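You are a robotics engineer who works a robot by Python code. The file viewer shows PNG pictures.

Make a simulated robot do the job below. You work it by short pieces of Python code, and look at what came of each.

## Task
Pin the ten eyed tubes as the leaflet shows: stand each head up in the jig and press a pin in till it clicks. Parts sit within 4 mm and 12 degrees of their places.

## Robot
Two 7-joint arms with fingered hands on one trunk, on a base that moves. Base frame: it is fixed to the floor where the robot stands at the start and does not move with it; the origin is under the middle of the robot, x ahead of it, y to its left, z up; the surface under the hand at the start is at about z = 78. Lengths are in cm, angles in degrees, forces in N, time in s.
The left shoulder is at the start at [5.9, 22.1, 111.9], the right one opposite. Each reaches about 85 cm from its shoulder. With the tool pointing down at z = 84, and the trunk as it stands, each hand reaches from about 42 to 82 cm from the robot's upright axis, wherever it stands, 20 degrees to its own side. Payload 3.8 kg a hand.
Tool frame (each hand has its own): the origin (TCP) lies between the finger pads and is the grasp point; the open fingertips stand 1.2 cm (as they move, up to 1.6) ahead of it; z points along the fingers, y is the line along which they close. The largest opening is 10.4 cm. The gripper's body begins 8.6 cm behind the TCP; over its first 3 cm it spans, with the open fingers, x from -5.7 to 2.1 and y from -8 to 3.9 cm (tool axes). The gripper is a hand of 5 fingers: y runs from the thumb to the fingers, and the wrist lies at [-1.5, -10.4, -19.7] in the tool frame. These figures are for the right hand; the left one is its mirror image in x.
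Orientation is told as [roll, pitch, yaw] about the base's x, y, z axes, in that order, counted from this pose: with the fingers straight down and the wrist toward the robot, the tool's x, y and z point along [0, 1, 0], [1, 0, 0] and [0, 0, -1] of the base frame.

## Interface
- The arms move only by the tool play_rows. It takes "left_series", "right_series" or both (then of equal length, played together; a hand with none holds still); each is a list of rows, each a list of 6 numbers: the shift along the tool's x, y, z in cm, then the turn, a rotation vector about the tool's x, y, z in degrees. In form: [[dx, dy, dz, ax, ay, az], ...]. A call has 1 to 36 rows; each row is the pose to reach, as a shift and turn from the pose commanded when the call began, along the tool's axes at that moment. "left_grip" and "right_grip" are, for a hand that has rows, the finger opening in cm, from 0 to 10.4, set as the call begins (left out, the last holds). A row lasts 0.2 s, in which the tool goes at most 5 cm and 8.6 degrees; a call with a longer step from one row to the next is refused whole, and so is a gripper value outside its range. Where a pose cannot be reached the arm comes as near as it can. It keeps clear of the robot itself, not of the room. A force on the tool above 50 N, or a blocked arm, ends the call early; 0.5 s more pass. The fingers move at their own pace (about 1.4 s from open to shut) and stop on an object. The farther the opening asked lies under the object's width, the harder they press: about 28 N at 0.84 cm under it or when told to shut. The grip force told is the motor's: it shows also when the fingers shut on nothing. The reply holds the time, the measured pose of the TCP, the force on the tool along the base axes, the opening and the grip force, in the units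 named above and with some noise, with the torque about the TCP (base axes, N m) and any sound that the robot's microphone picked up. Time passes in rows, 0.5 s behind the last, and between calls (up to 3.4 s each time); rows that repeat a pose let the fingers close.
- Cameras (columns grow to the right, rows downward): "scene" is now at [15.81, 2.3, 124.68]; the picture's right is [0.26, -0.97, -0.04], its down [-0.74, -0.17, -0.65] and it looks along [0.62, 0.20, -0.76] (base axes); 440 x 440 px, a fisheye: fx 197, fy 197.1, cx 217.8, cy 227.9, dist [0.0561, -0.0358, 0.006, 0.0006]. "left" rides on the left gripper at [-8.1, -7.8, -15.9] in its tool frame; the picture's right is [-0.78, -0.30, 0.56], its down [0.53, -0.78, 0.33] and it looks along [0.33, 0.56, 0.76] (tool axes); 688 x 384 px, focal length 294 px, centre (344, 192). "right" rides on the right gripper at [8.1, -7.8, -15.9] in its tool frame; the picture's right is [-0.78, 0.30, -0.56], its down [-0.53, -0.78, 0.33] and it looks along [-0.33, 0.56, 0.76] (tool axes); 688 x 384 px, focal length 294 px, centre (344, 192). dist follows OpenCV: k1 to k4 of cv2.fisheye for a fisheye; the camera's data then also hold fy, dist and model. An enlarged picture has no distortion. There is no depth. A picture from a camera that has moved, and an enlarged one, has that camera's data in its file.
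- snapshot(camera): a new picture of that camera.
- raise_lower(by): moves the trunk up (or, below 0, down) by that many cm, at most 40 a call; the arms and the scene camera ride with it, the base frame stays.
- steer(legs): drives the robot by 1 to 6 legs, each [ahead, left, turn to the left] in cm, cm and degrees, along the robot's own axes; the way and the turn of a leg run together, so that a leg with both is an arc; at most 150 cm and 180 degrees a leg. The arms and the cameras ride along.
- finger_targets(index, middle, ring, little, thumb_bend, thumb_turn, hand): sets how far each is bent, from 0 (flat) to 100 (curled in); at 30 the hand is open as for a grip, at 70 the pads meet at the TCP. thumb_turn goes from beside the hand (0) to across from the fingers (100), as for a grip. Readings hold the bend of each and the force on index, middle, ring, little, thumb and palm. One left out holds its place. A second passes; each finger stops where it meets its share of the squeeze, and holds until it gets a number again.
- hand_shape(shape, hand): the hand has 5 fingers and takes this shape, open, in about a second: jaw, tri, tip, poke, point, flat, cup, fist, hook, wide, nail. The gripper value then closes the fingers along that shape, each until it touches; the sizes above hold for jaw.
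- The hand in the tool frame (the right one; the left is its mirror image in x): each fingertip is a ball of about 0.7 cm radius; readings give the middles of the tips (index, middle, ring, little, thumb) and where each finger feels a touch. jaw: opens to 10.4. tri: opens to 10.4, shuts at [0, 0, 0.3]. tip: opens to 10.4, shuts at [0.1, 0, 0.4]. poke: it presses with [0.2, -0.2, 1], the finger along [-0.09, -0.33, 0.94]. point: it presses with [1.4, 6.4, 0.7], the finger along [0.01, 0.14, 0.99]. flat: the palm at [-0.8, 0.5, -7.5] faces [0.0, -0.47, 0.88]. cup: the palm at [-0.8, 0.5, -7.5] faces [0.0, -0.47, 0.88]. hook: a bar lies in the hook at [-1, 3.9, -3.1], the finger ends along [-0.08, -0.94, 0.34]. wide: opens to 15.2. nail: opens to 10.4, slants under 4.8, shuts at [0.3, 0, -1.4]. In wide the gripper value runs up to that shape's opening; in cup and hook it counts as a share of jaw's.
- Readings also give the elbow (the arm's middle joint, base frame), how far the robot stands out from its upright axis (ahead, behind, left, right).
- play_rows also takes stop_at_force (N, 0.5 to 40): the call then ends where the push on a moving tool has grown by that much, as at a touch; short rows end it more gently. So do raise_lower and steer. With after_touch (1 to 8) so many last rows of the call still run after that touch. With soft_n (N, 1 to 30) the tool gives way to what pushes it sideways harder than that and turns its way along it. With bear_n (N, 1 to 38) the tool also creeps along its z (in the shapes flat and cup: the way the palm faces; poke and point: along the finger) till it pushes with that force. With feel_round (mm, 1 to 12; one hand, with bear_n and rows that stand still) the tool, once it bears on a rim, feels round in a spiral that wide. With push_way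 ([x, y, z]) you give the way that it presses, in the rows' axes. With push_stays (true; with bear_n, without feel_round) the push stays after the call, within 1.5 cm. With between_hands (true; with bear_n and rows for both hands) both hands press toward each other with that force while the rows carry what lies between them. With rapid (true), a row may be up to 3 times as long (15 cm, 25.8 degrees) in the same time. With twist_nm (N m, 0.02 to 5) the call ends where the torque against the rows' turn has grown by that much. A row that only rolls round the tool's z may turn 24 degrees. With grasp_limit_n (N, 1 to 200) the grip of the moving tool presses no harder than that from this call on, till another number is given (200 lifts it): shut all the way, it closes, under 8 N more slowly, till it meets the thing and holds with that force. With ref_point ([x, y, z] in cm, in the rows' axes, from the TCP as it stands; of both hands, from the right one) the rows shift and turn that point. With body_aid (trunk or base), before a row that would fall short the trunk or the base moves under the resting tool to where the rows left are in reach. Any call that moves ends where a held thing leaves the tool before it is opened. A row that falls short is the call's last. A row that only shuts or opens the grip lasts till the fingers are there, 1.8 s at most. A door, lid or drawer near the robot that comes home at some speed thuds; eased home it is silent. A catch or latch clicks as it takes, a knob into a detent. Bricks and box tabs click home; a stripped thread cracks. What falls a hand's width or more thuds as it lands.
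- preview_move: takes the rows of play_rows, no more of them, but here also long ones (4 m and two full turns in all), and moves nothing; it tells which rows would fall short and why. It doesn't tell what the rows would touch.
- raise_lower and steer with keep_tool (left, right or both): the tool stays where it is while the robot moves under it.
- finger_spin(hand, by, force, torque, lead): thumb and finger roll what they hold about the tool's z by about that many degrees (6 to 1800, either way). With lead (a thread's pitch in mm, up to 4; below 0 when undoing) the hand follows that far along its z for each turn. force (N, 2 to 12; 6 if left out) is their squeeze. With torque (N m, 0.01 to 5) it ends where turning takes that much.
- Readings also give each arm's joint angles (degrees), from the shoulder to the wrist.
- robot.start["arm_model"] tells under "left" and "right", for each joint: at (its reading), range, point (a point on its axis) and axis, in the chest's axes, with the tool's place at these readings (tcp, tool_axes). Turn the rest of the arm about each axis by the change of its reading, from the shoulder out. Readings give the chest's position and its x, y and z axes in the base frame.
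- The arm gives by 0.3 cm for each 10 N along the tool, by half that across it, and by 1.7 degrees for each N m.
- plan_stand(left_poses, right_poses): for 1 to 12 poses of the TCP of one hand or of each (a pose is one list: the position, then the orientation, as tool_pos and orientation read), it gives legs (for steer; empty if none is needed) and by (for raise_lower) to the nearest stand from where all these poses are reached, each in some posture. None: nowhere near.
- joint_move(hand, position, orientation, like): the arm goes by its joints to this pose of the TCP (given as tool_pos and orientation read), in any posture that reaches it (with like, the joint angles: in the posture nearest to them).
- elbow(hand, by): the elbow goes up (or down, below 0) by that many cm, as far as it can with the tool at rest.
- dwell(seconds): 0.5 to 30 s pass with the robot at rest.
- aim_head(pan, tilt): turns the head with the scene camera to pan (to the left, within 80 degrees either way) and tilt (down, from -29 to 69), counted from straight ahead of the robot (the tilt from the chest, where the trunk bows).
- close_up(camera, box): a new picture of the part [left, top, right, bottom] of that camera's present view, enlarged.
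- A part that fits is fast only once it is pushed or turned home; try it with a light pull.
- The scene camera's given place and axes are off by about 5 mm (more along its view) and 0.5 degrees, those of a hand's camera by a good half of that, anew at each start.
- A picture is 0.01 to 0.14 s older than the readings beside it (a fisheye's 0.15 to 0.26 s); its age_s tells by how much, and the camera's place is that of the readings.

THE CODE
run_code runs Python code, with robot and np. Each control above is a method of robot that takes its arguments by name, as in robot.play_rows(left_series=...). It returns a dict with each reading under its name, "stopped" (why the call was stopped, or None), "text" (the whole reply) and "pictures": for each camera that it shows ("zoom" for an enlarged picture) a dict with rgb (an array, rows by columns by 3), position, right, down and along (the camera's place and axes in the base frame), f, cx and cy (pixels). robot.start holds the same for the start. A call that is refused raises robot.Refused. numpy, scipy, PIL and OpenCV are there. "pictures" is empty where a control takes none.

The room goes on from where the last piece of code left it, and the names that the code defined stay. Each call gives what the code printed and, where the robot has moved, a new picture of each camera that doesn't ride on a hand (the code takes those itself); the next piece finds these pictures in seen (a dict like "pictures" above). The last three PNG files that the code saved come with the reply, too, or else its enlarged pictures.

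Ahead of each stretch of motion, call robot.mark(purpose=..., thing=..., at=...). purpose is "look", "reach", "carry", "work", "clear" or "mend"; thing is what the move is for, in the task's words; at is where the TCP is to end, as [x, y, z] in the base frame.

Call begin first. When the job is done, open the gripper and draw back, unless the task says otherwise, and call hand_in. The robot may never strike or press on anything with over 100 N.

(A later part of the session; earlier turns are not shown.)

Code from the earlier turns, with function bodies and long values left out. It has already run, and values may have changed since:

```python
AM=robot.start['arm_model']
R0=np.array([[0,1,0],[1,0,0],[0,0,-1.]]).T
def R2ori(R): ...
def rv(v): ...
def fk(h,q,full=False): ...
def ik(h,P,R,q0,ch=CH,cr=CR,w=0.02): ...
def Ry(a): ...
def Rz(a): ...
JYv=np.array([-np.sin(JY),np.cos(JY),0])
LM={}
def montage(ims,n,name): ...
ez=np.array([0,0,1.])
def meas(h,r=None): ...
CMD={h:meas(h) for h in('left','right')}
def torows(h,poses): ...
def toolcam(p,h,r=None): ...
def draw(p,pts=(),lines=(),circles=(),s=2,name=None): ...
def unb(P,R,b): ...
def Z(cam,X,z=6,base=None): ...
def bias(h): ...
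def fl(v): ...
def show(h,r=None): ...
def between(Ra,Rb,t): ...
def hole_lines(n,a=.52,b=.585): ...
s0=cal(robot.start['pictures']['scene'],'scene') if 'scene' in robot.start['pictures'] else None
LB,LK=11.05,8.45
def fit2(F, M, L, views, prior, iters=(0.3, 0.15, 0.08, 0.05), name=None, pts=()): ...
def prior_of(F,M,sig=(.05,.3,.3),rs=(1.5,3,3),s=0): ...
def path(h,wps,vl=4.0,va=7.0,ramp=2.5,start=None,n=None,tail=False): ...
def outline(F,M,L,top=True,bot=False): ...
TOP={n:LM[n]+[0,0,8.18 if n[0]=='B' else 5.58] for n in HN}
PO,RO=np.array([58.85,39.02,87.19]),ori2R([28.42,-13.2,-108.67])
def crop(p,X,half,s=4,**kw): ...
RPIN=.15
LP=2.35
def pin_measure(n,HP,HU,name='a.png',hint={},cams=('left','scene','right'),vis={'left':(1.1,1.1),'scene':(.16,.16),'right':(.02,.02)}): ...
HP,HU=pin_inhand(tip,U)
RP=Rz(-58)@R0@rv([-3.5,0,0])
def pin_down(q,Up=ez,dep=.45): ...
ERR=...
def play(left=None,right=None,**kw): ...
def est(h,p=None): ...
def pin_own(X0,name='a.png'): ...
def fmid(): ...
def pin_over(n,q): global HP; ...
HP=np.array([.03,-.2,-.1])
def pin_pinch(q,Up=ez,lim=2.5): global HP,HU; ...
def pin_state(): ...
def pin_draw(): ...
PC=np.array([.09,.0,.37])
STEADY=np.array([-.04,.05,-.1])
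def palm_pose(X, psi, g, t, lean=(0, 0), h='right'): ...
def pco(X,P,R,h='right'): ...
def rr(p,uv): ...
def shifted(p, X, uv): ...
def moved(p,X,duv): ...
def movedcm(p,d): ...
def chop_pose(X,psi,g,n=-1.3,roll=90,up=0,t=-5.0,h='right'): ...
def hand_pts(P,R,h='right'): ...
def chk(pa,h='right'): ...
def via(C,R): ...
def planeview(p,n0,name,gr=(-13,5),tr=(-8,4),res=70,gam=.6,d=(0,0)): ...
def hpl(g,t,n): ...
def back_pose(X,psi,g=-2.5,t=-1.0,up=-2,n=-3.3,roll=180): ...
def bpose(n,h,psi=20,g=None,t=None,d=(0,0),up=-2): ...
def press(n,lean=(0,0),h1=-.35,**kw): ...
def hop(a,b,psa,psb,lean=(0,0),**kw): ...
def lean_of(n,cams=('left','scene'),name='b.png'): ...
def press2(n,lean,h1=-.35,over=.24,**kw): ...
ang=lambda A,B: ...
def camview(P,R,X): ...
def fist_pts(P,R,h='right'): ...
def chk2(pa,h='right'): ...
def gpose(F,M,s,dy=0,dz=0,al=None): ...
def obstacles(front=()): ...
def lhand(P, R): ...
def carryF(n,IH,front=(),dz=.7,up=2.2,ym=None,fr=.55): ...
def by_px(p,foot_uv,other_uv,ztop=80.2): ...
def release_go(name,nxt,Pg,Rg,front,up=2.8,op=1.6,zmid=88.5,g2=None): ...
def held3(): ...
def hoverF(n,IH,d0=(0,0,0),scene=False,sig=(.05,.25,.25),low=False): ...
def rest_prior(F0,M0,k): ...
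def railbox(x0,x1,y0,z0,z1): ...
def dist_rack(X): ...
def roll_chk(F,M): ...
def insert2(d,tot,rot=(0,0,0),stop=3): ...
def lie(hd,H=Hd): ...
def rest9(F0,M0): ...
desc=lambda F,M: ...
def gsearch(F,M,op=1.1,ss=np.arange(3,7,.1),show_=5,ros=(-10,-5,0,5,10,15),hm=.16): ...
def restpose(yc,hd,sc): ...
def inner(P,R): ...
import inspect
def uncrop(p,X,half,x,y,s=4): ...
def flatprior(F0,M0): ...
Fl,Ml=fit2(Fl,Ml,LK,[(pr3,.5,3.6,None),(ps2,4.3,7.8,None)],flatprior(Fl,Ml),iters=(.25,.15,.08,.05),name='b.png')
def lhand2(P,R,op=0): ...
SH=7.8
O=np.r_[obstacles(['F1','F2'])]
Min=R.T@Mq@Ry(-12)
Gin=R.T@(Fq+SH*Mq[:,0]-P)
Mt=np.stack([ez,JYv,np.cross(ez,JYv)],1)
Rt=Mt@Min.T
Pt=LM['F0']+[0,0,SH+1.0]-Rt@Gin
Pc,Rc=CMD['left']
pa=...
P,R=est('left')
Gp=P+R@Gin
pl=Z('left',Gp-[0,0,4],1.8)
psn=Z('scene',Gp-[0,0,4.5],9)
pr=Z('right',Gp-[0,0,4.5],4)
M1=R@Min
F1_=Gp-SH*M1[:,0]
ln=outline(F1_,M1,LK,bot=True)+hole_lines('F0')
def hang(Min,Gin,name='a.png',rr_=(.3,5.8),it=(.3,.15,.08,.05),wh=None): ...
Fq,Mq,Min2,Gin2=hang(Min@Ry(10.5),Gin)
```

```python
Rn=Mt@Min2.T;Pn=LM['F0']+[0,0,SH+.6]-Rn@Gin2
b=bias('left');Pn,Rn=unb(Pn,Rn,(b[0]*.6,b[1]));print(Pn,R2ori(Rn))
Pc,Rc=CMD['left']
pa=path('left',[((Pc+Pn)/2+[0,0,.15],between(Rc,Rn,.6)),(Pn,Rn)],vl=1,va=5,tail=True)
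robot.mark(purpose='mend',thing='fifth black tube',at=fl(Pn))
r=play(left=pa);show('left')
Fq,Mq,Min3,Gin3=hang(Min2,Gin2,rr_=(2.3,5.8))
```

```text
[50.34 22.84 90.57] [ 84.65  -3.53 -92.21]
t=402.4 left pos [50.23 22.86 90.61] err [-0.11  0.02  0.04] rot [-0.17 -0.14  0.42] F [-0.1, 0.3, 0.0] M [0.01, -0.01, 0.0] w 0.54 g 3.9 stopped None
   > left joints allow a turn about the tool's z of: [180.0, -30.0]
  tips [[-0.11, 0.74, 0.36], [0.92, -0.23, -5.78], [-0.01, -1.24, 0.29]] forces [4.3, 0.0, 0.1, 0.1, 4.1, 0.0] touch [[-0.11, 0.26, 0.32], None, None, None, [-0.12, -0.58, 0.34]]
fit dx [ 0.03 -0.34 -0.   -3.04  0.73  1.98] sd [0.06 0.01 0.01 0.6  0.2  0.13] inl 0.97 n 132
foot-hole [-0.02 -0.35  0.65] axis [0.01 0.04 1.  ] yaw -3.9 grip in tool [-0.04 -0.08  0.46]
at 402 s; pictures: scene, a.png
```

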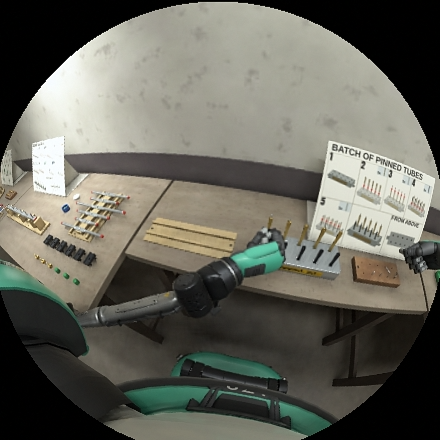

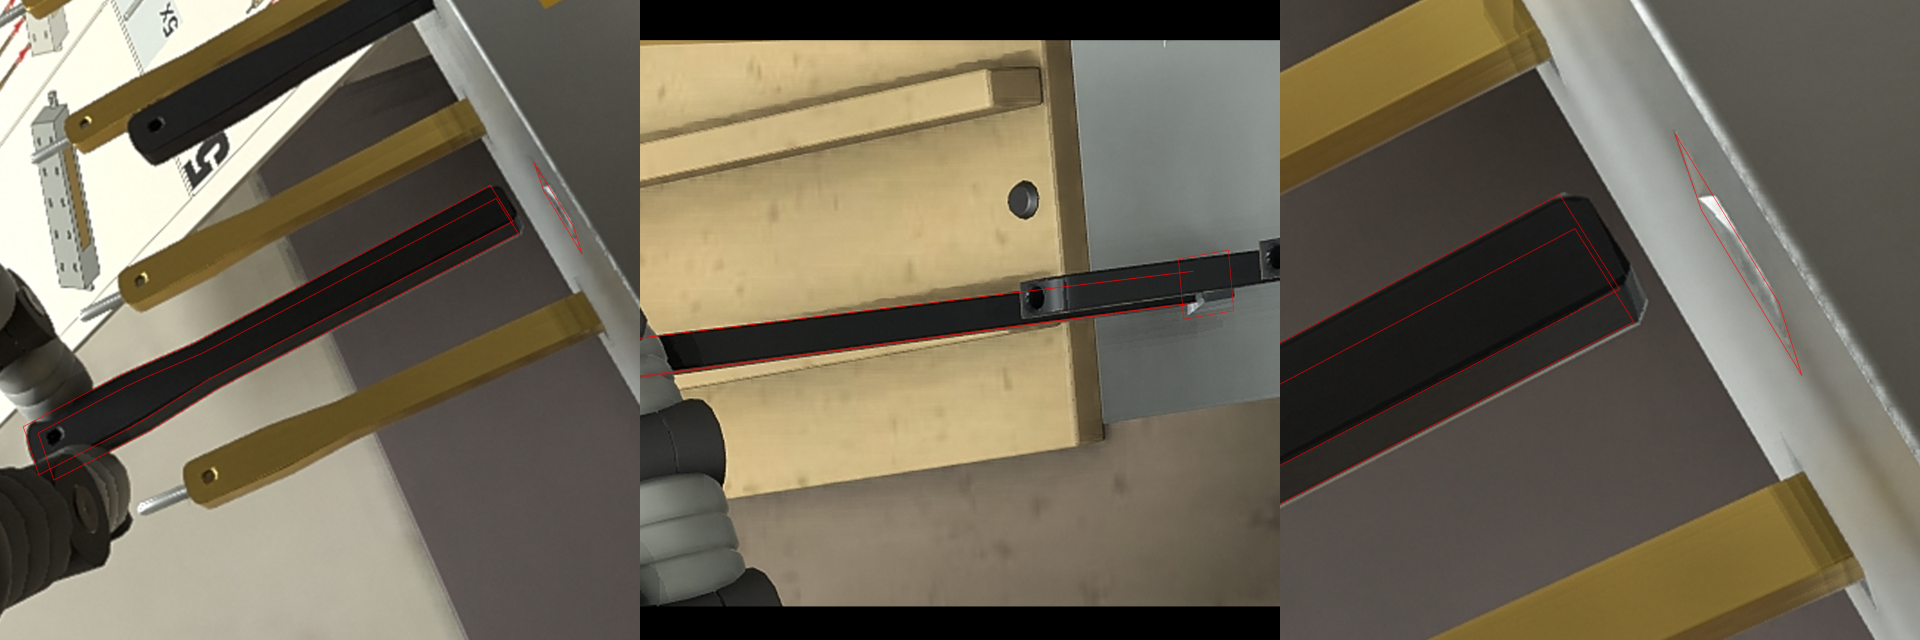

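```python
Pc,Rc=CMD['left'];Gc=Pc+Rc@Gin3
Rn=rv([0,0,1.8])@rv([2.1,0,0])@Rc;Pn=Gc+[0.01,.02,-.35]-Rn@Gin3
r=play(left=[(Pc+(Pn-Pc)*k,between(Rc,Rn,k)) for k in (.5,.92,1)]);show('left')
Fq,Mq,Min4,Gin4=hang(Min3,Gin3,rr_=(2.7,5.8),it=(.2,.12,.08,.05))
```

```text
t=403.3 left pos [50.16 22.83 90.22] err [-0.19 -0.02 -0.  ] rot [-0.27 -0.22  0.11] F [-1.2, 0.5, 0.3] M [0.01, -0.01, -0.01] w 0.61 g 6.8 stopped None
   > left joints allow a turn about the tool's z of: [170.0, -30.0]
  tips [[-0.11, 0.74, 0.36], [0.74, -0.21, -5.76], [-0.14, -1.21, 0.21]] forces [6.0, 0.0, 0.0, 0.1, 5.9, 0.0] touch [[-0.09, 0.29, 0.42], None, None, None, [-0.04, -0.51, 0.2]]
fit dx [ 0.55 -0.05  0.04  6.55  0.05  0.41] sd [0.2  0.01 0.02 0.68 0.21 0.13] inl 1.00 n 126
foot-hole [-0.06 -0.11  0.84] axis [0.01 0.01 1.  ] yaw 4.2 grip in tool [ 0.5  -0.08  0.38]
at 403 s; pictures: scene, a.png
```

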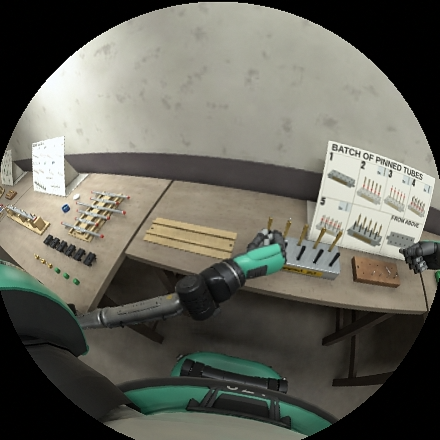

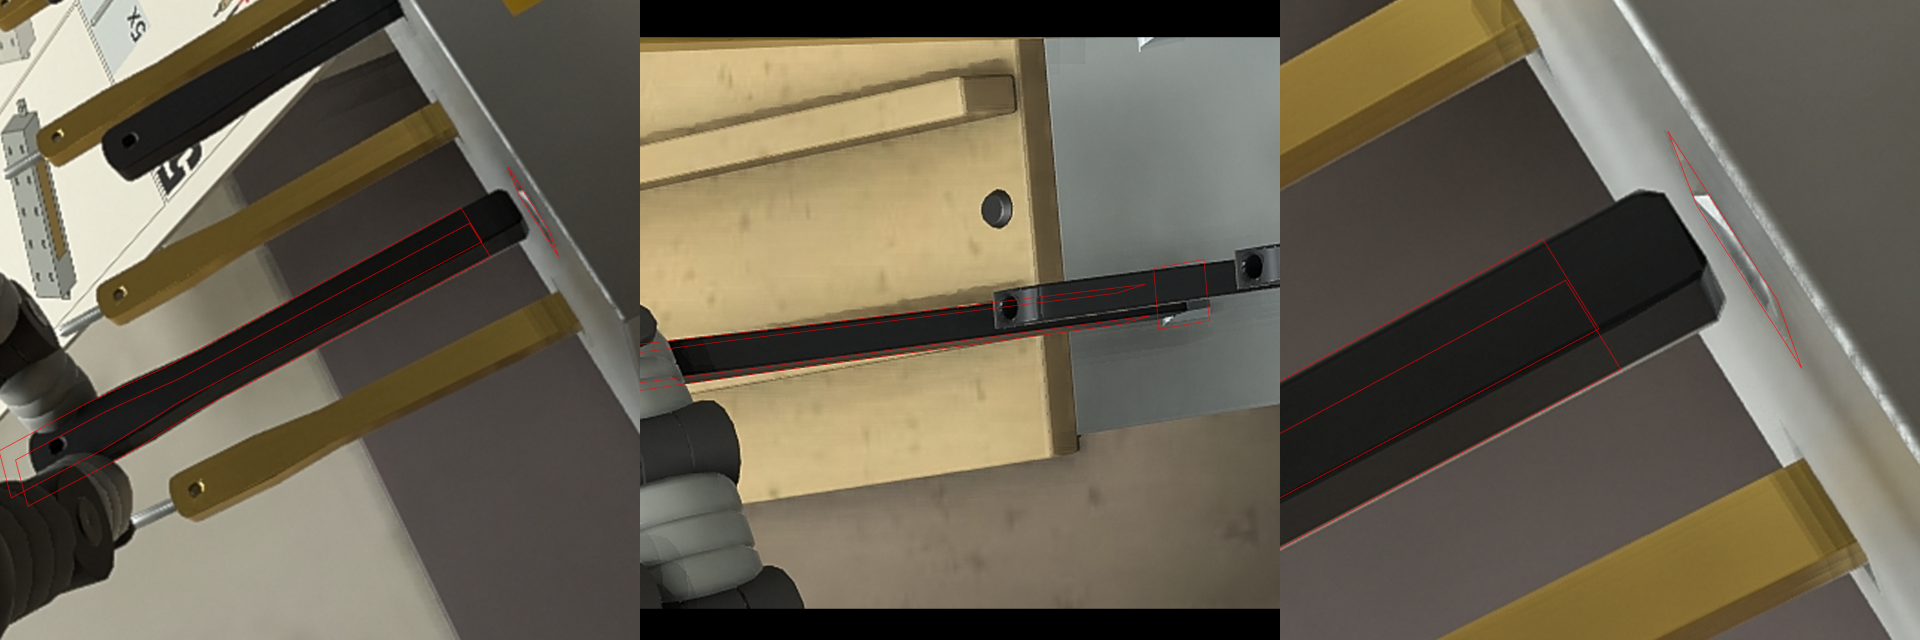

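```python
Pc,Rc=CMD['left'];d=np.array([.04,.09,0])
robot.mark(purpose='carry',thing='fifth black tube',at=fl(Pc+d-[0,0,2.8]))
r=play(left=[(Pc+d-[0,0,z],Rc) for z in (.03,.15,.32,.52,.8,1.2,1.7,2.2,2.6,2.8)],stop_at_force=2.5);show('left')
pl=Z('left',LM['F0']+[0,0,3],2.5);pr=Z('right',LM['F0']+[0,0,3],5)
montage([np.asarray(pl['rgb']),np.asarray(pr['rgb'])],2,'a.png')
```

```text
t=405.7 left pos [50.3  22.92 87.37] err [-0.09 -0.02 -0.05] rot [-0.27 -0.43  0.22] F [0.8, 0.6, 0.8] M [0.0, -0.02, 0.02] w 0.6 g 6.6 stopped None
   > left joints allow a turn about the tool's z of: [110.0, -30.0]
  tips [[-0.11, 0.74, 0.36], [0.74, -0.21, -5.76], [0.05, -1.06, 0.19]] forces [6.1, 0.0, 0.0, 0.0, 6.0, 0.0] touch [[-0.15, 0.23, 0.38], None, None, None, [-0.09, -0.62, 0.31]]
at 406 s; pictures: scene, a.png
```

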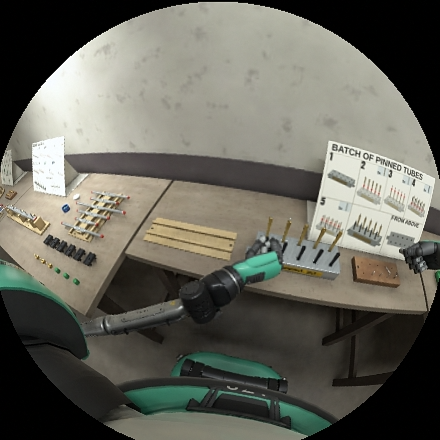

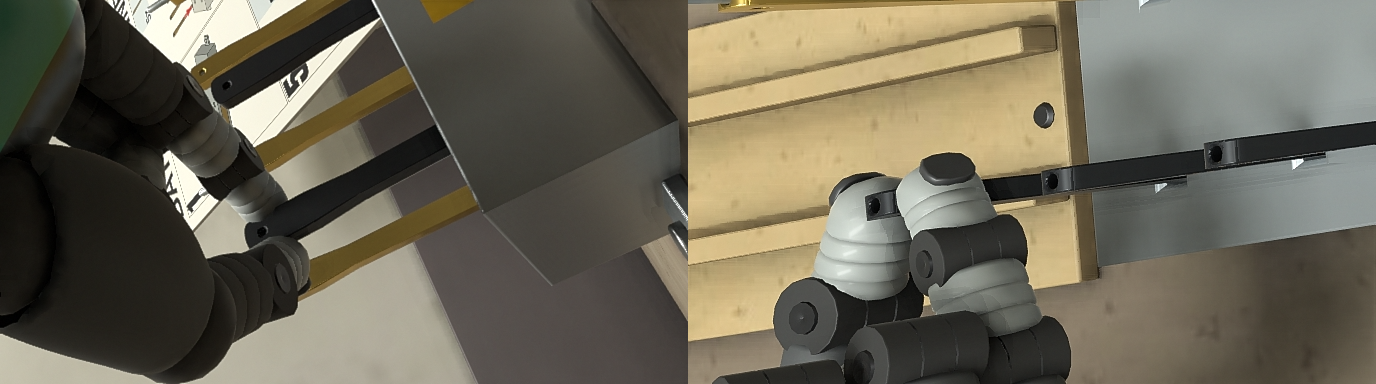

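```python
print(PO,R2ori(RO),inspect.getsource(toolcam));cpos=PO+RO@np.array([-8.1,-7.8,-15.9]);print('cam',cpos,RO@np.array([.33,.56,.76]))
Pc,Rc=CMD['left']
pa=path('left',[(Pc+[-2.6,.2,.7],Rc),(np.array([48,29,89.5]),between(Rc,RO,.35)),(PO+[-2,-1.5,1.5],between(Rc,RO,.92)),(PO,RO)],vl=4.5,va=8,tail=True)
print(len(pa),robot.preview_move(left_series=torows('left',pa))['text'].split('\n')[0])
O=obstacles(['F0','F1','F2']);print([float(round(np.linalg.norm(lhand2(p,r_,1.8)[:,None]-O,axis=2).min()-1.2,1)) for p,r_ in pa])
print(RP,STEADY,LP,RPIN,PC)
```

```text
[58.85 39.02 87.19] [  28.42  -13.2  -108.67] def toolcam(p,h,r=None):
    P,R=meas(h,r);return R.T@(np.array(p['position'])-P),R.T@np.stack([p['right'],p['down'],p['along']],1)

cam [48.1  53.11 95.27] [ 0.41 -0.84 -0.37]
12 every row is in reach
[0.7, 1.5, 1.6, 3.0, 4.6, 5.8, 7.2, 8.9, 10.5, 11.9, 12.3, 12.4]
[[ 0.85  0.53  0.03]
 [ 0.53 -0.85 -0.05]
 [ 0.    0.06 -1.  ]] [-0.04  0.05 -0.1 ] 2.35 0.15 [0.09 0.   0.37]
at 406 s; pictures: scene
```

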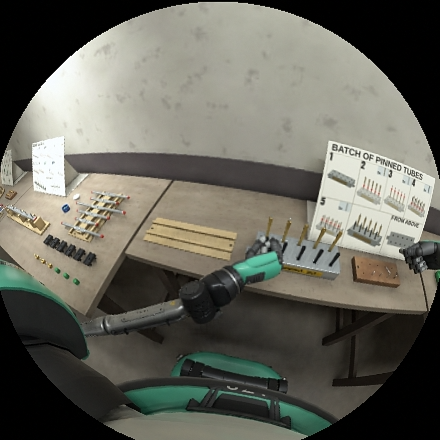

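```python
PO2=PO+[-3.2,0,0]
Pc,Rc=CMD['left']
pa=path('left',[(Pc+[-2.6,.2,.7],Rc),(np.array([48,29,89.5]),between(Rc,RO,.35)),(PO2+[-1.5,-1.5,1.2],between(Rc,RO,.92)),(PO2,RO)],vl=4.5,va=8,tail=True)
robot.mark(purpose='clear',thing='fifth black tube',at=fl(PO2))
r=play(left=[CMD['left']],left_grip=1.8);show('left')
r=play(left=pa)
Fs=['F0','F1','F2','F3','F4']
pl=Z('left',TOP['F2'],4);psn=Z('scene',TOP['F2']+[2,0,-2],5);pr=Z('right',TOP['F2']+[2,0,-2],2.5)
tp_=[TOP[n] for n in TOP]
montage([draw(pl,pts=tp_,s=1.4),draw(pr,pts=tp_,s=1.4)],2,'a.png');draw(psn,pts=tp_,s=2,name='b.png');
```

```text
t=407.3 left pos [50.34 22.94 87.35] err [-0.05  0.   -0.07] rot [-0.27 -0.43  0.22] F [-0.5, -0.9, -1.0] M [-0.01, -0.02, -0.01] w 1.99 g 0.0 stopped None
   > left_mean force: [-0.11, 0.02, 0.16]
   > right_mean force: [-0.13, -0.01, 0.09]
   > left joints allow a turn about the tool's z of: [110.0, -30.0]
  tips [[-0.04, 1.55, 0.45], [0.92, -0.38, -4.89], [0.0, -1.67, 0.28]] forces [0.0, 0.0, 0.0, 0.1, 0.0, 0.0] touch None
t=410.4 left pos [55.53 39.15 87.29] err [-0.12  0.13  0.1 ] rot [-0.15 -0.13  0.31] F [0.9, -0.4, 0.7] M [0.0, 0.03, -0.01] w 2.05 g 0.0 stopped None
   > left joints allow a turn about the tool's z of: [130.0, -50.0]
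at 410 s; pictures: scene, a.png, b.png
```

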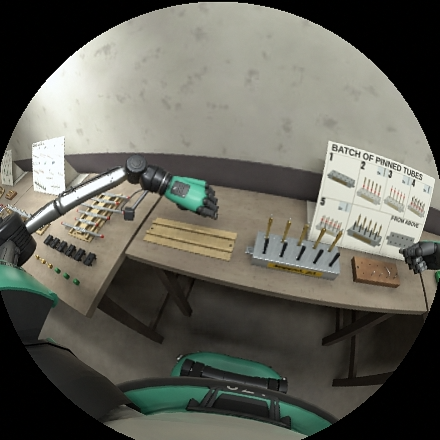

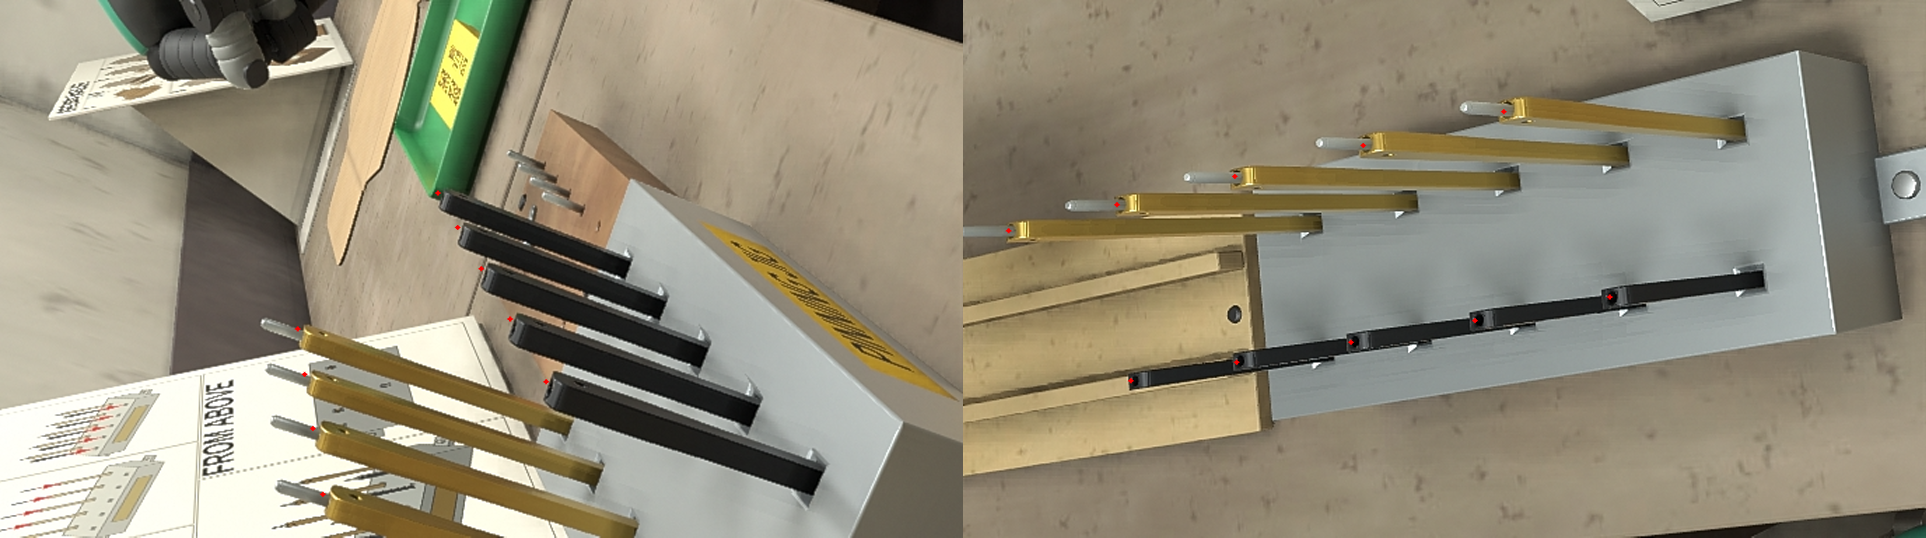

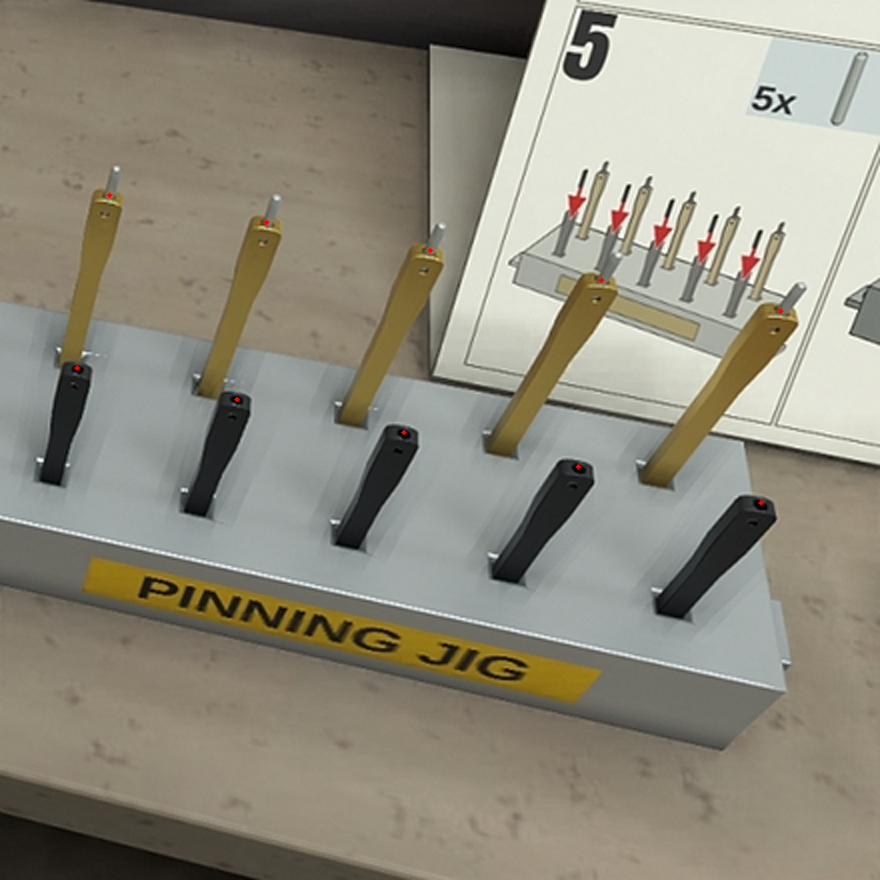

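```python
k='pf1';Pg=LM[k]-[0,0,.45]-RP@PC
pa=path('right',[(Pg+[-.3,0,4.4],between(CMD['right'][1],RP,.93)),(Pg+[0,0,1.4],RP)],vl=3.5,va=7.5,tail=True)
print(len(pa),robot.preview_move(right_series=torows('right',pa))['text'].split('\n')[0])
robot.mark(purpose='reach',thing='pin',at=fl(Pg))
r=robot.hand_shape(shape='tip',hand='right');ST=r
r=play(right=pa,right_grip=1.0);show('right');q=pin_own(LM[k],'b.png');P,R=est('right');print(q,R.T@(LM[k]-P),r['right_joint angles'])
```

```text
12 every row is in reach
t=414.5 right pos [ 50.35 -10.24  83.3 ] err [0.02 0.04 0.2 ] rot [0.45 0.04 0.01] F [0.5, 0.8, -0.4] M [0.0, 0.01, 0.01] w 1.22 g 0.1 stopped None
   > right joints allow a turn about the tool's z of: [260.0, -80.0]
  tips [[0.08, 1.26, 0.39], [-0.87, -0.41, -4.68], [-0.01, -1.29, 0.27]] forces [0.0, 0.1, 0.1, 0.1, 0.0, 0.1] touch None
  pin in tool: own [ 0.05 -0.05  1.4 ] pose [ 0.06 -0.06  1.42] score 0.23
[ 0.05 -0.05  1.4 ] [ 0.06 -0.06  1.42] [-49.2, 117.1, 36.6, 125.7, -129.3, 83.0, -53.4]
at 414 s; pictures: scene, b.png
```

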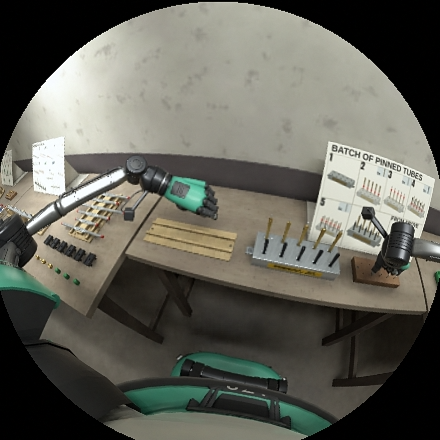

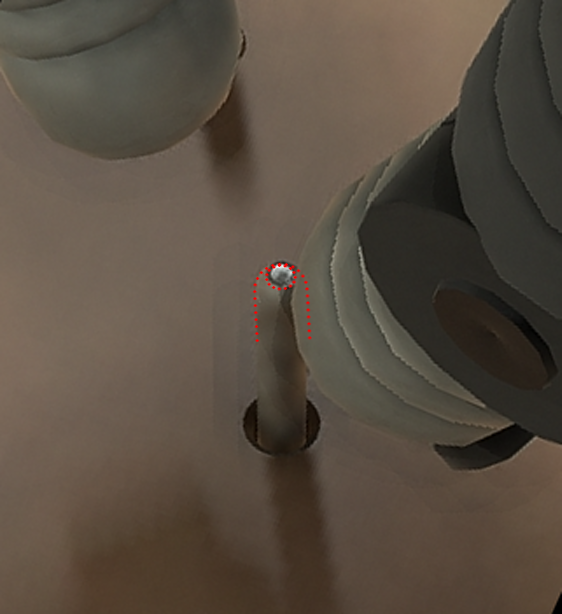

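```python
q=.5*q+.5*(R.T@(LM[k]-P)+[-.03,.06,0])
tgt=pin_down(q);q=pin_own(LM[k]);print('off',q-tgt)
```

```text
t=415.9 right pos [ 50.4  -10.25  81.69] err [0.09 0.09 0.08] rot [0.45 0.04 0.01] F [0.7, 0.2, -0.1] M [-0.02, 0.01, 0.01] w 1.22 g 0.0 stopped None
   > right joints allow a turn about the tool's z of: [260.0, -50.0]
  tips [[0.08, 1.26, 0.39], [-0.87, -0.41, -4.68], [-0.01, -1.29, 0.27]] forces [0.1, 0.0, 0.1, 0.0, 0.1, 0.0] touch None
  pin in tool: own [ 0.15  0.05 -0.1 ] pose [ 0.09 -0.01 -0.08] score 0.32
off [ 0.06  0.03 -0.02]
at 416 s; pictures: scene, a.png
```

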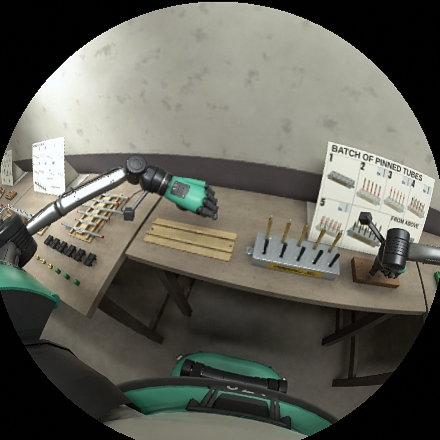

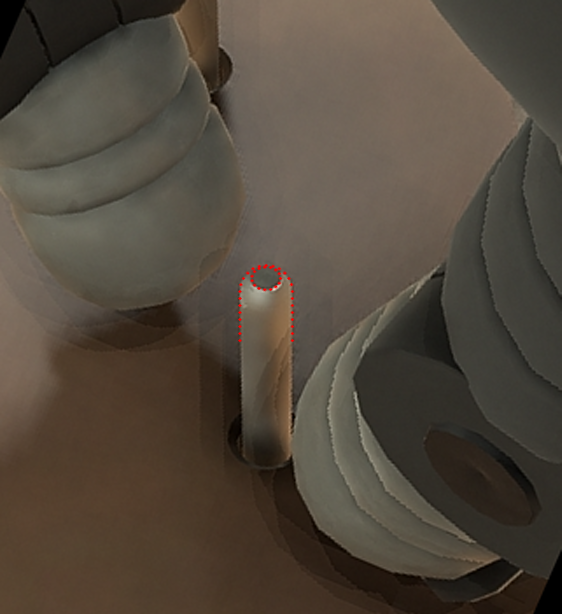

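```python
pin_pinch(q)
f=ST['right_finger forces']
if min(f[0],f[4])>.8: pin_draw()
```

```text
t=417.0 right pos [ 50.42 -10.25  81.71] err [0.11 0.09 0.1 ] rot [0.45 0.04 0.01] F [0.2, 0.1, 0.6] M [-0.01, 0.03, 0.01] w 0.0 g 2.7 stopped None
   > left_mean force: [-0.11, 0.07, -0.1]
   > right_mean force: [0.06, 0.2, 0.14]
   > right joints allow a turn about the tool's z of: [260.0, -50.0]
  tips [[0.04, 0.63, 0.51], [-0.91, -0.45, -5.02], [-0.05, -0.81, 0.26]] forces [2.0, 0.0, 0.1, 0.1, 2.1, 0.0] touch [[0.13, 0.14, 0.42], None, None, None, [0.14, -0.3, 0.42]]
  pin off the middle 0.14, tips apart 1.46, crossed 0.09
t=418.3 right pos [ 50.36 -10.41  82.93] err [ 0.05 -0.07  0.02] rot [-0.17 -0.11  0.  ] F [0.1, 0.3, 0.3] M [0.04, -0.02, 0.04] w 0.0 g 2.6 stopped None
   > right joints allow a turn about the tool's z of: [260.0, -80.0]
  tips [[0.21, 0.59, 0.57], [-0.82, -0.4, -5.13], [-0.05, -0.81, 0.26]] forces [2.4, 0.0, 0.1, 0.1, 2.5, 0.0] touch [[0.11, 0.09, 0.43], None, None, None, [0.13, -0.28, 0.4]]
  pin off the middle 0.04, tips apart 1.46, crossed 0.26
at 418 s; pictures: scene
```

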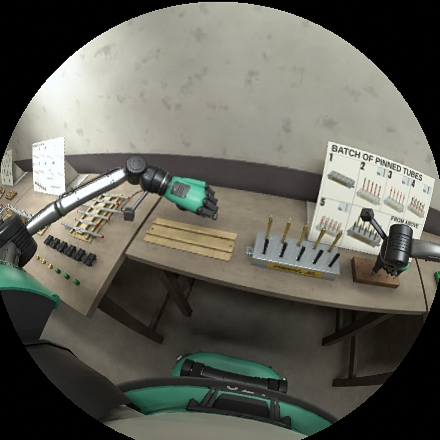

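```python
n='F0';Ph=TOP[n]+[0,0,LP+.7]-RP@HP-STEADY;print(Ph,robot.preview_move(right_series=torows('right',[(Ph,RP)]))['text'].split('\n')[0])
tip,U,Vs=pin_over(n,q)
```

```text
[50.52 22.88 90.69] right hand would fall short: row 1 (row 1: joint 1, 2 at its end (1 is at the shoulder); short by 13.9 cm and 0.0 degrees; another posture of the arm reaches the last pose; with body_aid the robot looks for a place from which the rows are in reach)
t=420.7 right pos [50.17 10.43 93.21] err [ -0.35 -12.45   2.52] rot [ 0.08  0.05 -0.1 ] F [0.2, -0.3, -0.7] M [0.01, 0.01, 0.02] w 0.0 g 2.3 stopped None
   > right hand out of reach, approached as far as the arm can: row 9 (row 9: joint 1, 2 at its end (1 is at the shoulder); short by 3.7 cm and 0.0 degrees)
   > right joints allow a turn about the tool's z of: [0.0, -110.0]
  tips [[0.21, 0.59, 0.57], [-0.82, -0.4, -5.13], [-0.05, -0.81, 0.26]] forces [2.4, 0.0, 0.0, 0.0, 2.4, 0.1] touch [[0.19, 0.18, 0.38], None, None, None, [0.07, -0.14, 0.47]]
  pin off the middle 0.05, tips apart 1.46, crossed 0.26
  left: tube off -0.105 dw 0.010 pin lateral 1.594 b 4.29 tilt -5.1 score 0.040
  scene: tube off -0.010 dw 0.010 pin lateral 12.468 b 2.66 tilt 14.4 score 0.037
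  right: tube off -0.127 dw -0.045 pin lateral -12.985 b -6.67 tilt -116.2 score 0.017
  res [3.4, 2.5, 3.4, 1.9, 1.1, 1.8, 0.8, 7.4, 1.4, -1.0, 0.6, -1.1]
  tip-bore [0.033, -12.051, 3.081] axis [0.074, -0.13, 0.989] top-pred [ 0.52  0.1  -0.3 ]
at 421 s; pictures: scene, a.png
```

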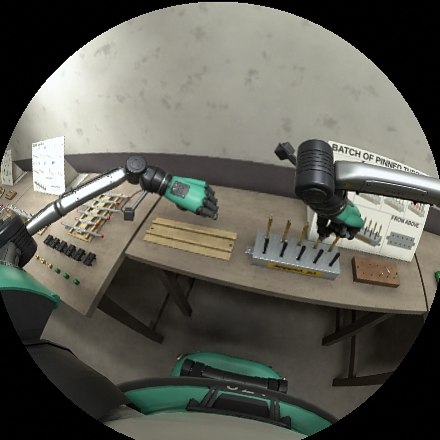

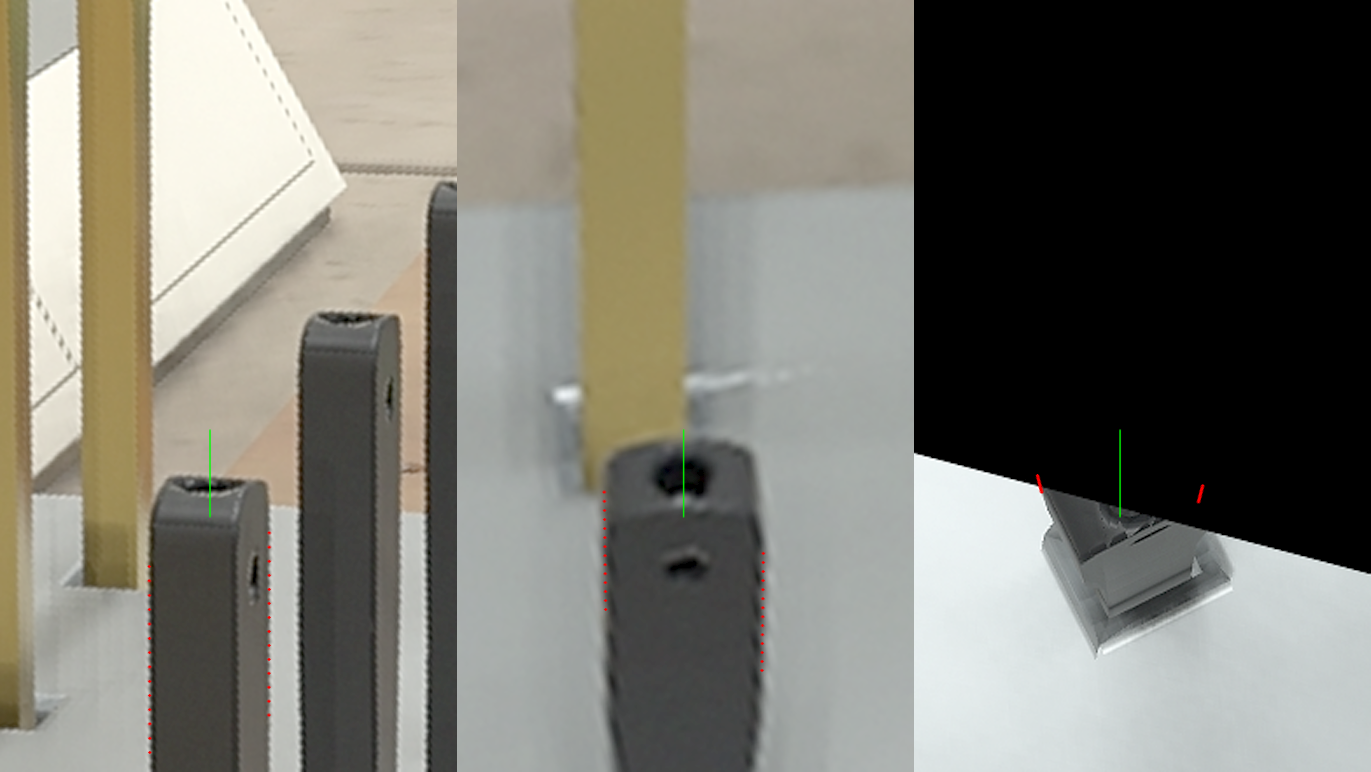

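```python
print(ST['text']);print(AM['right']['range'])
CMD['right']=meas('right');ERR['right']=[]
CH=np.array(ST['chest position']);CR=np.array(ST['chest axes']).T;print(CH,CR.round(3))
q0=np.array(ST['right_joint angles']);print(CR@fk('right',q0)[0]+CH)
rng_=np.random.default_rng(0)
for n_ in ('F0','F1','F2'):
  for ps_ in (-58,-45,-30):
    Rr=Rz(ps_)@R0@rv([-3.5,0,0]);X=TOP[n_]+[0,0,2.6]
    sols=[ik('right',X,Rr,q0+rng_.normal(0,40,7)*(i>0),CH,CR) for i in range(8)]
    sols=[s for s in sols if s[1]<.3];sols.sort(key=lambda s:-s[2])
    print(n_,ps_,[(s[0].round(0).tolist(),round(s[2]),s[3].round(0).tolist()) for s in sols[:1]+sols[-1:]])
```

```text
time: 420.7
left_tool_pos: [55.54, 39.17, 87.3]
left_orientation: [28.7, -13.2, -108.2]
left_ft_force: [-0.3, -0.3, -0.7]
left_moment: [0.0, 0.01, 0.01]
left_gripper_width: 2.05
left_grip_force: 0.1
left_shape: tip
left_bend: [63.0, 93.0, 95.0, 96.0, 62.0, 100.0]
left_finger forces: [0.1, 0.0, 0.0, 0.0, 0.0, 0.0]
left_fingertips: [[-0.04, 1.55, 0.45], [0.71, -0.4, -4.75], [2.58, -0.69, -5.48], [3.72, -0.86, -6.23], [0.0, -1.67, 0.28]]
left_joint angles: [65.0, 66.0, -64.3, 102.5, 125.9, -53.1, -100.4]
left_elbow: [23.29, 70.97, 105.03]
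right_tool_pos: [50.17, 10.43, 93.21]
right_orientation: [0.0, -3.4, -58.1]
right_ft_force: [0.2, -0.3, -0.7]
right_moment: [0.01, 0.01, 0.02]
right_gripper_width: 0.0
right_grip_force: 2.3
right_shape: tip
right_bend: [67.0, 96.0, 98.0, 98.0, 70.0, 100.0]
right_finger forces: [2.4, 0.0, 0.0, 0.0, 2.4, 0.1]
right_fingertips: [[0.21, 0.59, 0.57], [-0.82, -0.4, -5.13], [-2.53, -0.53, -6.05], [-3.72, -0.79, -6.48], [-0.05, -0.81, 0.26]]
right_touch: [[0.19, 0.18, 0.38], -, -, -, [0.07, -0.14, 0.47]]
right_joint angles: [-66.4, 146.7, 76.8, 119.1, -107.9, 111.3, -40.9]
right_elbow: [35.9, -12.66, 117.91]
right hand out of reach, approached as far as the arm can: row 9 (row 9: joint 1, 2 at its end (1 is at the shoulder); short by 3.7 cm and 0.0 degrees)
right joints allow a turn about the tool's z of: [0.0, -110.0]
trunk travel left (down, up): [-20.3, 25.3]
robot x, y, heading: [4.83, 23.08, 0.0]
stands out: [53.1, 36.3, 55.0, 41.6]
chest position: [6.95, 23.47, 113.03]
chest axes: [[0.9857, 0.0, -0.1683], [0.0, 1.0, -0.0001], [0.1683, 0.0001, 0.9857]]
head pan, tilt: [15.0, 39.5]
[[-66.0, 170.0], [-23.0, 147.0], [-147.0, 147.0], [2.0, 144.0], [-164.0, 164.0], [-115.0, 115.0], [-172.0, 172.0]]
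[  6.95  23.47 113.03] [[ 0.99  0.    0.17]
 [ 0.    1.    0.  ]
 [-0.17 -0.    0.99]]
[50.09 10.54 93.41]
F0 -58 []
F0 -45 []
F0 -30 []
F1 -58 []
F1 -45 []
F1 -30 []
F2 -58 []
F2 -45 []
F2 -30 [([115.0, 35.0, -110.0, 126.0, 59.0, -95.0, 122.0], 18, [36.0, -13.0, 118.0]), ([-59.0, 147.0, 65.0, 126.0, -118.0, 91.0, -56.0], 0, [35.0, -12.0, 121.0])]
at 421 s; pictures: none, as the robot has not moved
```

```python
qa=np.array([-49.2,117.1,36.6,125.7,-129.3,83.0,-53.4]);ql=np.array(ST['left_joint angles'])
for dx,dy,dz in [(0,-10,0),(0,-14,0),(0,-18,0),(0,-23,0),(-4,-10,0),(-4,-14,0),(-8,-10,0),(-8,0,0),(0,0,10),(0,-10,8)]:
    ch=CH+[dx,dy,dz];out=[]
    for X in [TOP['F0']+[0,0,2],TOP['F0']+[0,0,5.5],TOP['F1']+[0,0,3],TOP['F3']+[0,0,3],LM['pf4']]:
        s=ik('right',X,RP,qa,ch,CR);out.append((round(s[1],1),round(s[2])))
    s=ik('left',*CMD['left'],ql,ch,CR)
    print((dx,dy,dz),out,'left',round(s[1],1),round(s[2]))
def Rz_(a): return Rz(a)
print(robot.plan_stand(right_poses=[fl(X)+fl(R2ori(RP)) for X in (TOP['F0']+[0,0,2],TOP['F0']+[0,0,5.5],LM['pf4'])]))
```

```text
(0, -10, 0) [(np.float64(17.8), 0), (np.float64(17.4), 0), (np.float64(14.1), 0), (np.float64(7.0), 0), (np.float64(0.0), 18)] left 0.0 36
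(0, -14, 0) [(np.float64(20.9), 0), (np.float64(20.5), 0), (np.float64(17.2), 0), (np.float64(10.1), 0), (np.float64(0.0), 13)] left 0.0 32
(0, -18, 0) [(np.float64(24.0), 0), (np.float64(23.7), 0), (np.float64(20.3), 0), (np.float64(13.1), 0), (np.float64(0.0), 7)] left 0.0 28
(0, -23, 0) [(np.float64(28.0), 0), (np.float64(27.6), 0), (np.float64(24.2), 0), (np.float64(17.0), 0), (np.float64(0.0), 1)] left 0.0 23
(-4, -10, 0) [(np.float64(18.3), 0), (np.float64(17.9), 0), (np.float64(14.6), 0), (np.float64(7.6), 0), (np.float64(0.0), 15)] left 0.0 34
(-4, -14, 0) [(np.float64(21.4), 0), (np.float64(21.0), 0), (np.float64(17.7), 0), (np.float64(10.6), 0), (np.float64(0.0), 10)] left 0.0 30
(-8, -10, 0) [(np.float64(19.0), 0), (np.float64(18.6), 0), (np.float64(15.4), 0), (np.float64(8.5), 0), (np.float64(0.0), 11)] left 0.0 32
(-8, 0, 0) [(np.float64(11.6), 0), (np.float64(11.1), 0), (np.float64(8.0), 0), (np.float64(1.4), 0), (np.float64(0.0), 20)] left 0.0 40
(0, 0, 10) [(np.float64(12.5), 0), (np.float64(11.5), 0), (np.float64(8.8), 0), (np.float64(2.4), 0), (np.float64(0.0), 13)] left 0.0 47
(0, -10, 8) [(np.float64(19.3), 0), (np.float64(18.5), 0), (np.float64(15.6), 0), (np.float64(8.8), 0), (np.float64(0.0), 8)] left 0.0 37
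{'stopped': None, 'text': 'legs: []\nby: 0.0', 'legs': [], 'by': 0.0, 'pictures': {}}
at 421 s; pictures: scene
```

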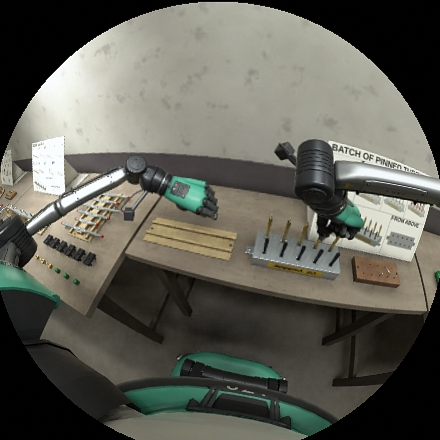

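```python
for ps_ in (-15,0,15,30,45,60):
    Rr=Rz(ps_)@R0@rv([-3.5,0,0]);out=[]
    for X in [TOP['F0']+[0,0,2],TOP['F0']+[0,0,5.5],TOP['F1']+[0,0,3],TOP['F3']+[0,0,3],LM['pf2'],LM['pf4']]:
        s=ik('right',X,Rr,np.array([-40,110,60,115,-100,80,-90]),CH,CR);out.append((float(round(s[1],1)),round(s[2])))
        if len(out)==1: s0=s
    print(ps_,out,s0[0].round(0),s0[3].round(0))
```

```text
-15 [(4.0, 0), (3.4, 0), (0.3, 0), (0.0, 9), (0.0, 16), (0.0, 22)] [ -66.  147.   72.  126. -125.   84.  -68.] [ 36. -12. 118.]
0 [(1.7, 0), (1.1, 0), (0.0, 1), (0.0, 7), (0.0, 19), (0.0, 13)] [ -66.  147.   71.  126. -128.   76.  -79.] [ 36. -12. 118.]
15 [(0.0, 0), (0.0, 0), (0.0, 6), (0.0, 8), (0.0, 2), (1.9, 0)] [ -61.  147.   66.  126. -128.   64.  -89.] [ 36. -12. 120.]
30 [(0.0, 2), (0.0, 3), (0.0, 10), (0.0, 11), (0.0, 18), (0.0, 17)] [ -54.  145.   58.  125. -125.   47. -101.] [ 34. -13. 122.]
45 [(0.0, 4), (0.0, 5), (0.0, 11), (0.0, 13), (0.0, 14), (0.0, 15)] [ -52.  143.   54.  123. -117.   33. -123.] [ 33. -14. 123.]
60 [(0.0, 5), (0.0, 7), (0.0, 1), (0.0, 0), (0.0, 12), (0.0, 13)] [ -52.  142.   53.  118.  -93.   25. -158.] [ 33. -15. 123.]
at 421 s; pictures: none, as the robot has not moved
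```

```python
for ps_ in (-58,-52,-45):
    Rr=Rz(ps_)@R0@rv([-3.5,0,0])
    print(ps_,[(lambda s:(float(round(s[1],2)),round(s[2],1),s[0][[0,1,5]].round(0).tolist()))(ik('right',TOP['F3']+[0,dy,z],Rr,q0,CH,CR)) for dy,z in((0,3),(0,1.7),(.5,1.7))])
    print(robot.preview_move(right_series=torows('right',[(TOP['F3']+[0,0,4.2],Rr),(TOP['F3']+[0,0,3],Rr),(TOP['F3']+[0,0,1.6],Rr),(TOP['F3']+[0,.4,1.6],Rr)]))['text'].split('\n')[0])
P,R=est('right');X=P+R@HP-[0,0,1.5]
montage([crop(Z(c,X-[0,0,1.5],z),X-[0,0,1.5],4.5) for c,z in(('left',6),('scene',10),('right',3))],3,'a.png')
```

```text
-58 [(0.01, np.float64(0.0), [-61.0, 147.0, 103.0]), (0.01, np.float64(0.0), [-64.0, 147.0, 103.0]), (0.08, np.float64(0.0), [-66.0, 147.0, 105.0])]
every row is in reach
-52 [(0.01, np.float64(0.0), [-56.0, 147.0, 97.0]), (0.01, np.float64(0.0), [-58.0, 147.0, 97.0]), (0.01, np.float64(0.0), [-61.0, 147.0, 99.0])]
every row is in reach
-45 [(0.0, np.float64(0.0), [-50.0, 147.0, 90.0]), (0.0, np.float64(0.0), [-53.0, 147.0, 90.0]), (0.01, np.float64(0.0), [-55.0, 147.0, 92.0])]
every row is in reach
at 421 s; pictures: scene, a.png
```

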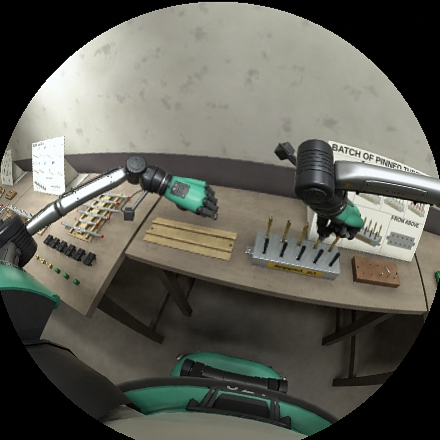

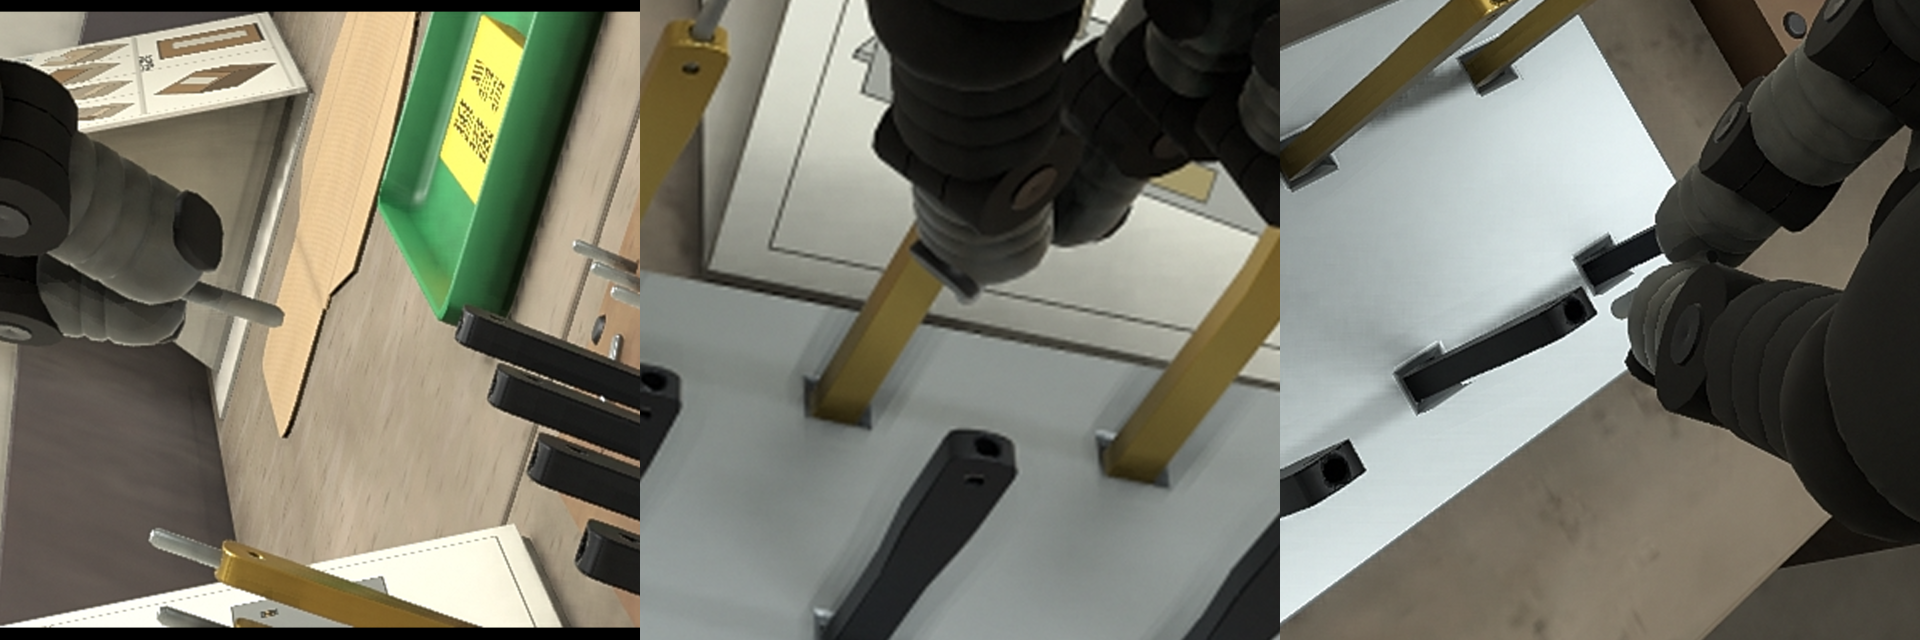

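```python
n='F3';Ph=TOP[n]+[0,0,LP+.7]-RP@HP-STEADY
pa=path('right',[(Ph+[0,0,.9],RP)],vl=1.6)+[(Ph+[0,0,z],RP) for z in (.35,.06,0)]
robot.mark(purpose='carry',thing='pin',at=fl(Ph))
r=play(right=pa);show('right');pin_state()
tip,U,Vs=pin_measure(n,HP,HU)
```

```text
t=422.3 right pos [50.3   8.87 90.46] err [ 0.09 -0.2  -0.23] rot [ 0.03  0.14 -0.11] F [-0.4, -0.2, -0.3] M [0.0, -0.02, 0.02] w 0.0 g 2.6 stopped None
   > right joints allow a turn about the tool's z of: [0.0, -110.0]
  tips [[0.21, 0.59, 0.57], [-0.82, -0.4, -5.13], [-0.05, -0.81, 0.26]] forces [2.4, 0.0, 0.0, 0.0, 2.4, 0.0] touch [[0.21, 0.09, 0.44], None, None, None, [0.18, -0.19, 0.42]]
  pin off the middle 0.12, tips apart 1.46, crossed 0.26
  left: tube off -0.105 dw 0.040 pin lateral -0.077 b 0.67 tilt -3.1 score 0.371
  scene: tube off 0.040 dw 0.020 pin lateral 0.311 b 0.80 tilt -1.8 score 0.183
  right: tube off -0.027 dw 0.015 pin lateral -0.159 b 0.55 tilt -3.0 score 0.401
  res [1.4, 0.0, 0.8, -0.4, -0.5, -0.8, 0.8, 1.7, 0.1, -0.3, 0.3, 0.5]
  tip-bore [0.093, -0.407, 0.575] axis [0.035, 0.063, 0.997] top-pred [ 0.12  0.01 -0.1 ]
at 422 s; pictures: scene, a.png
```

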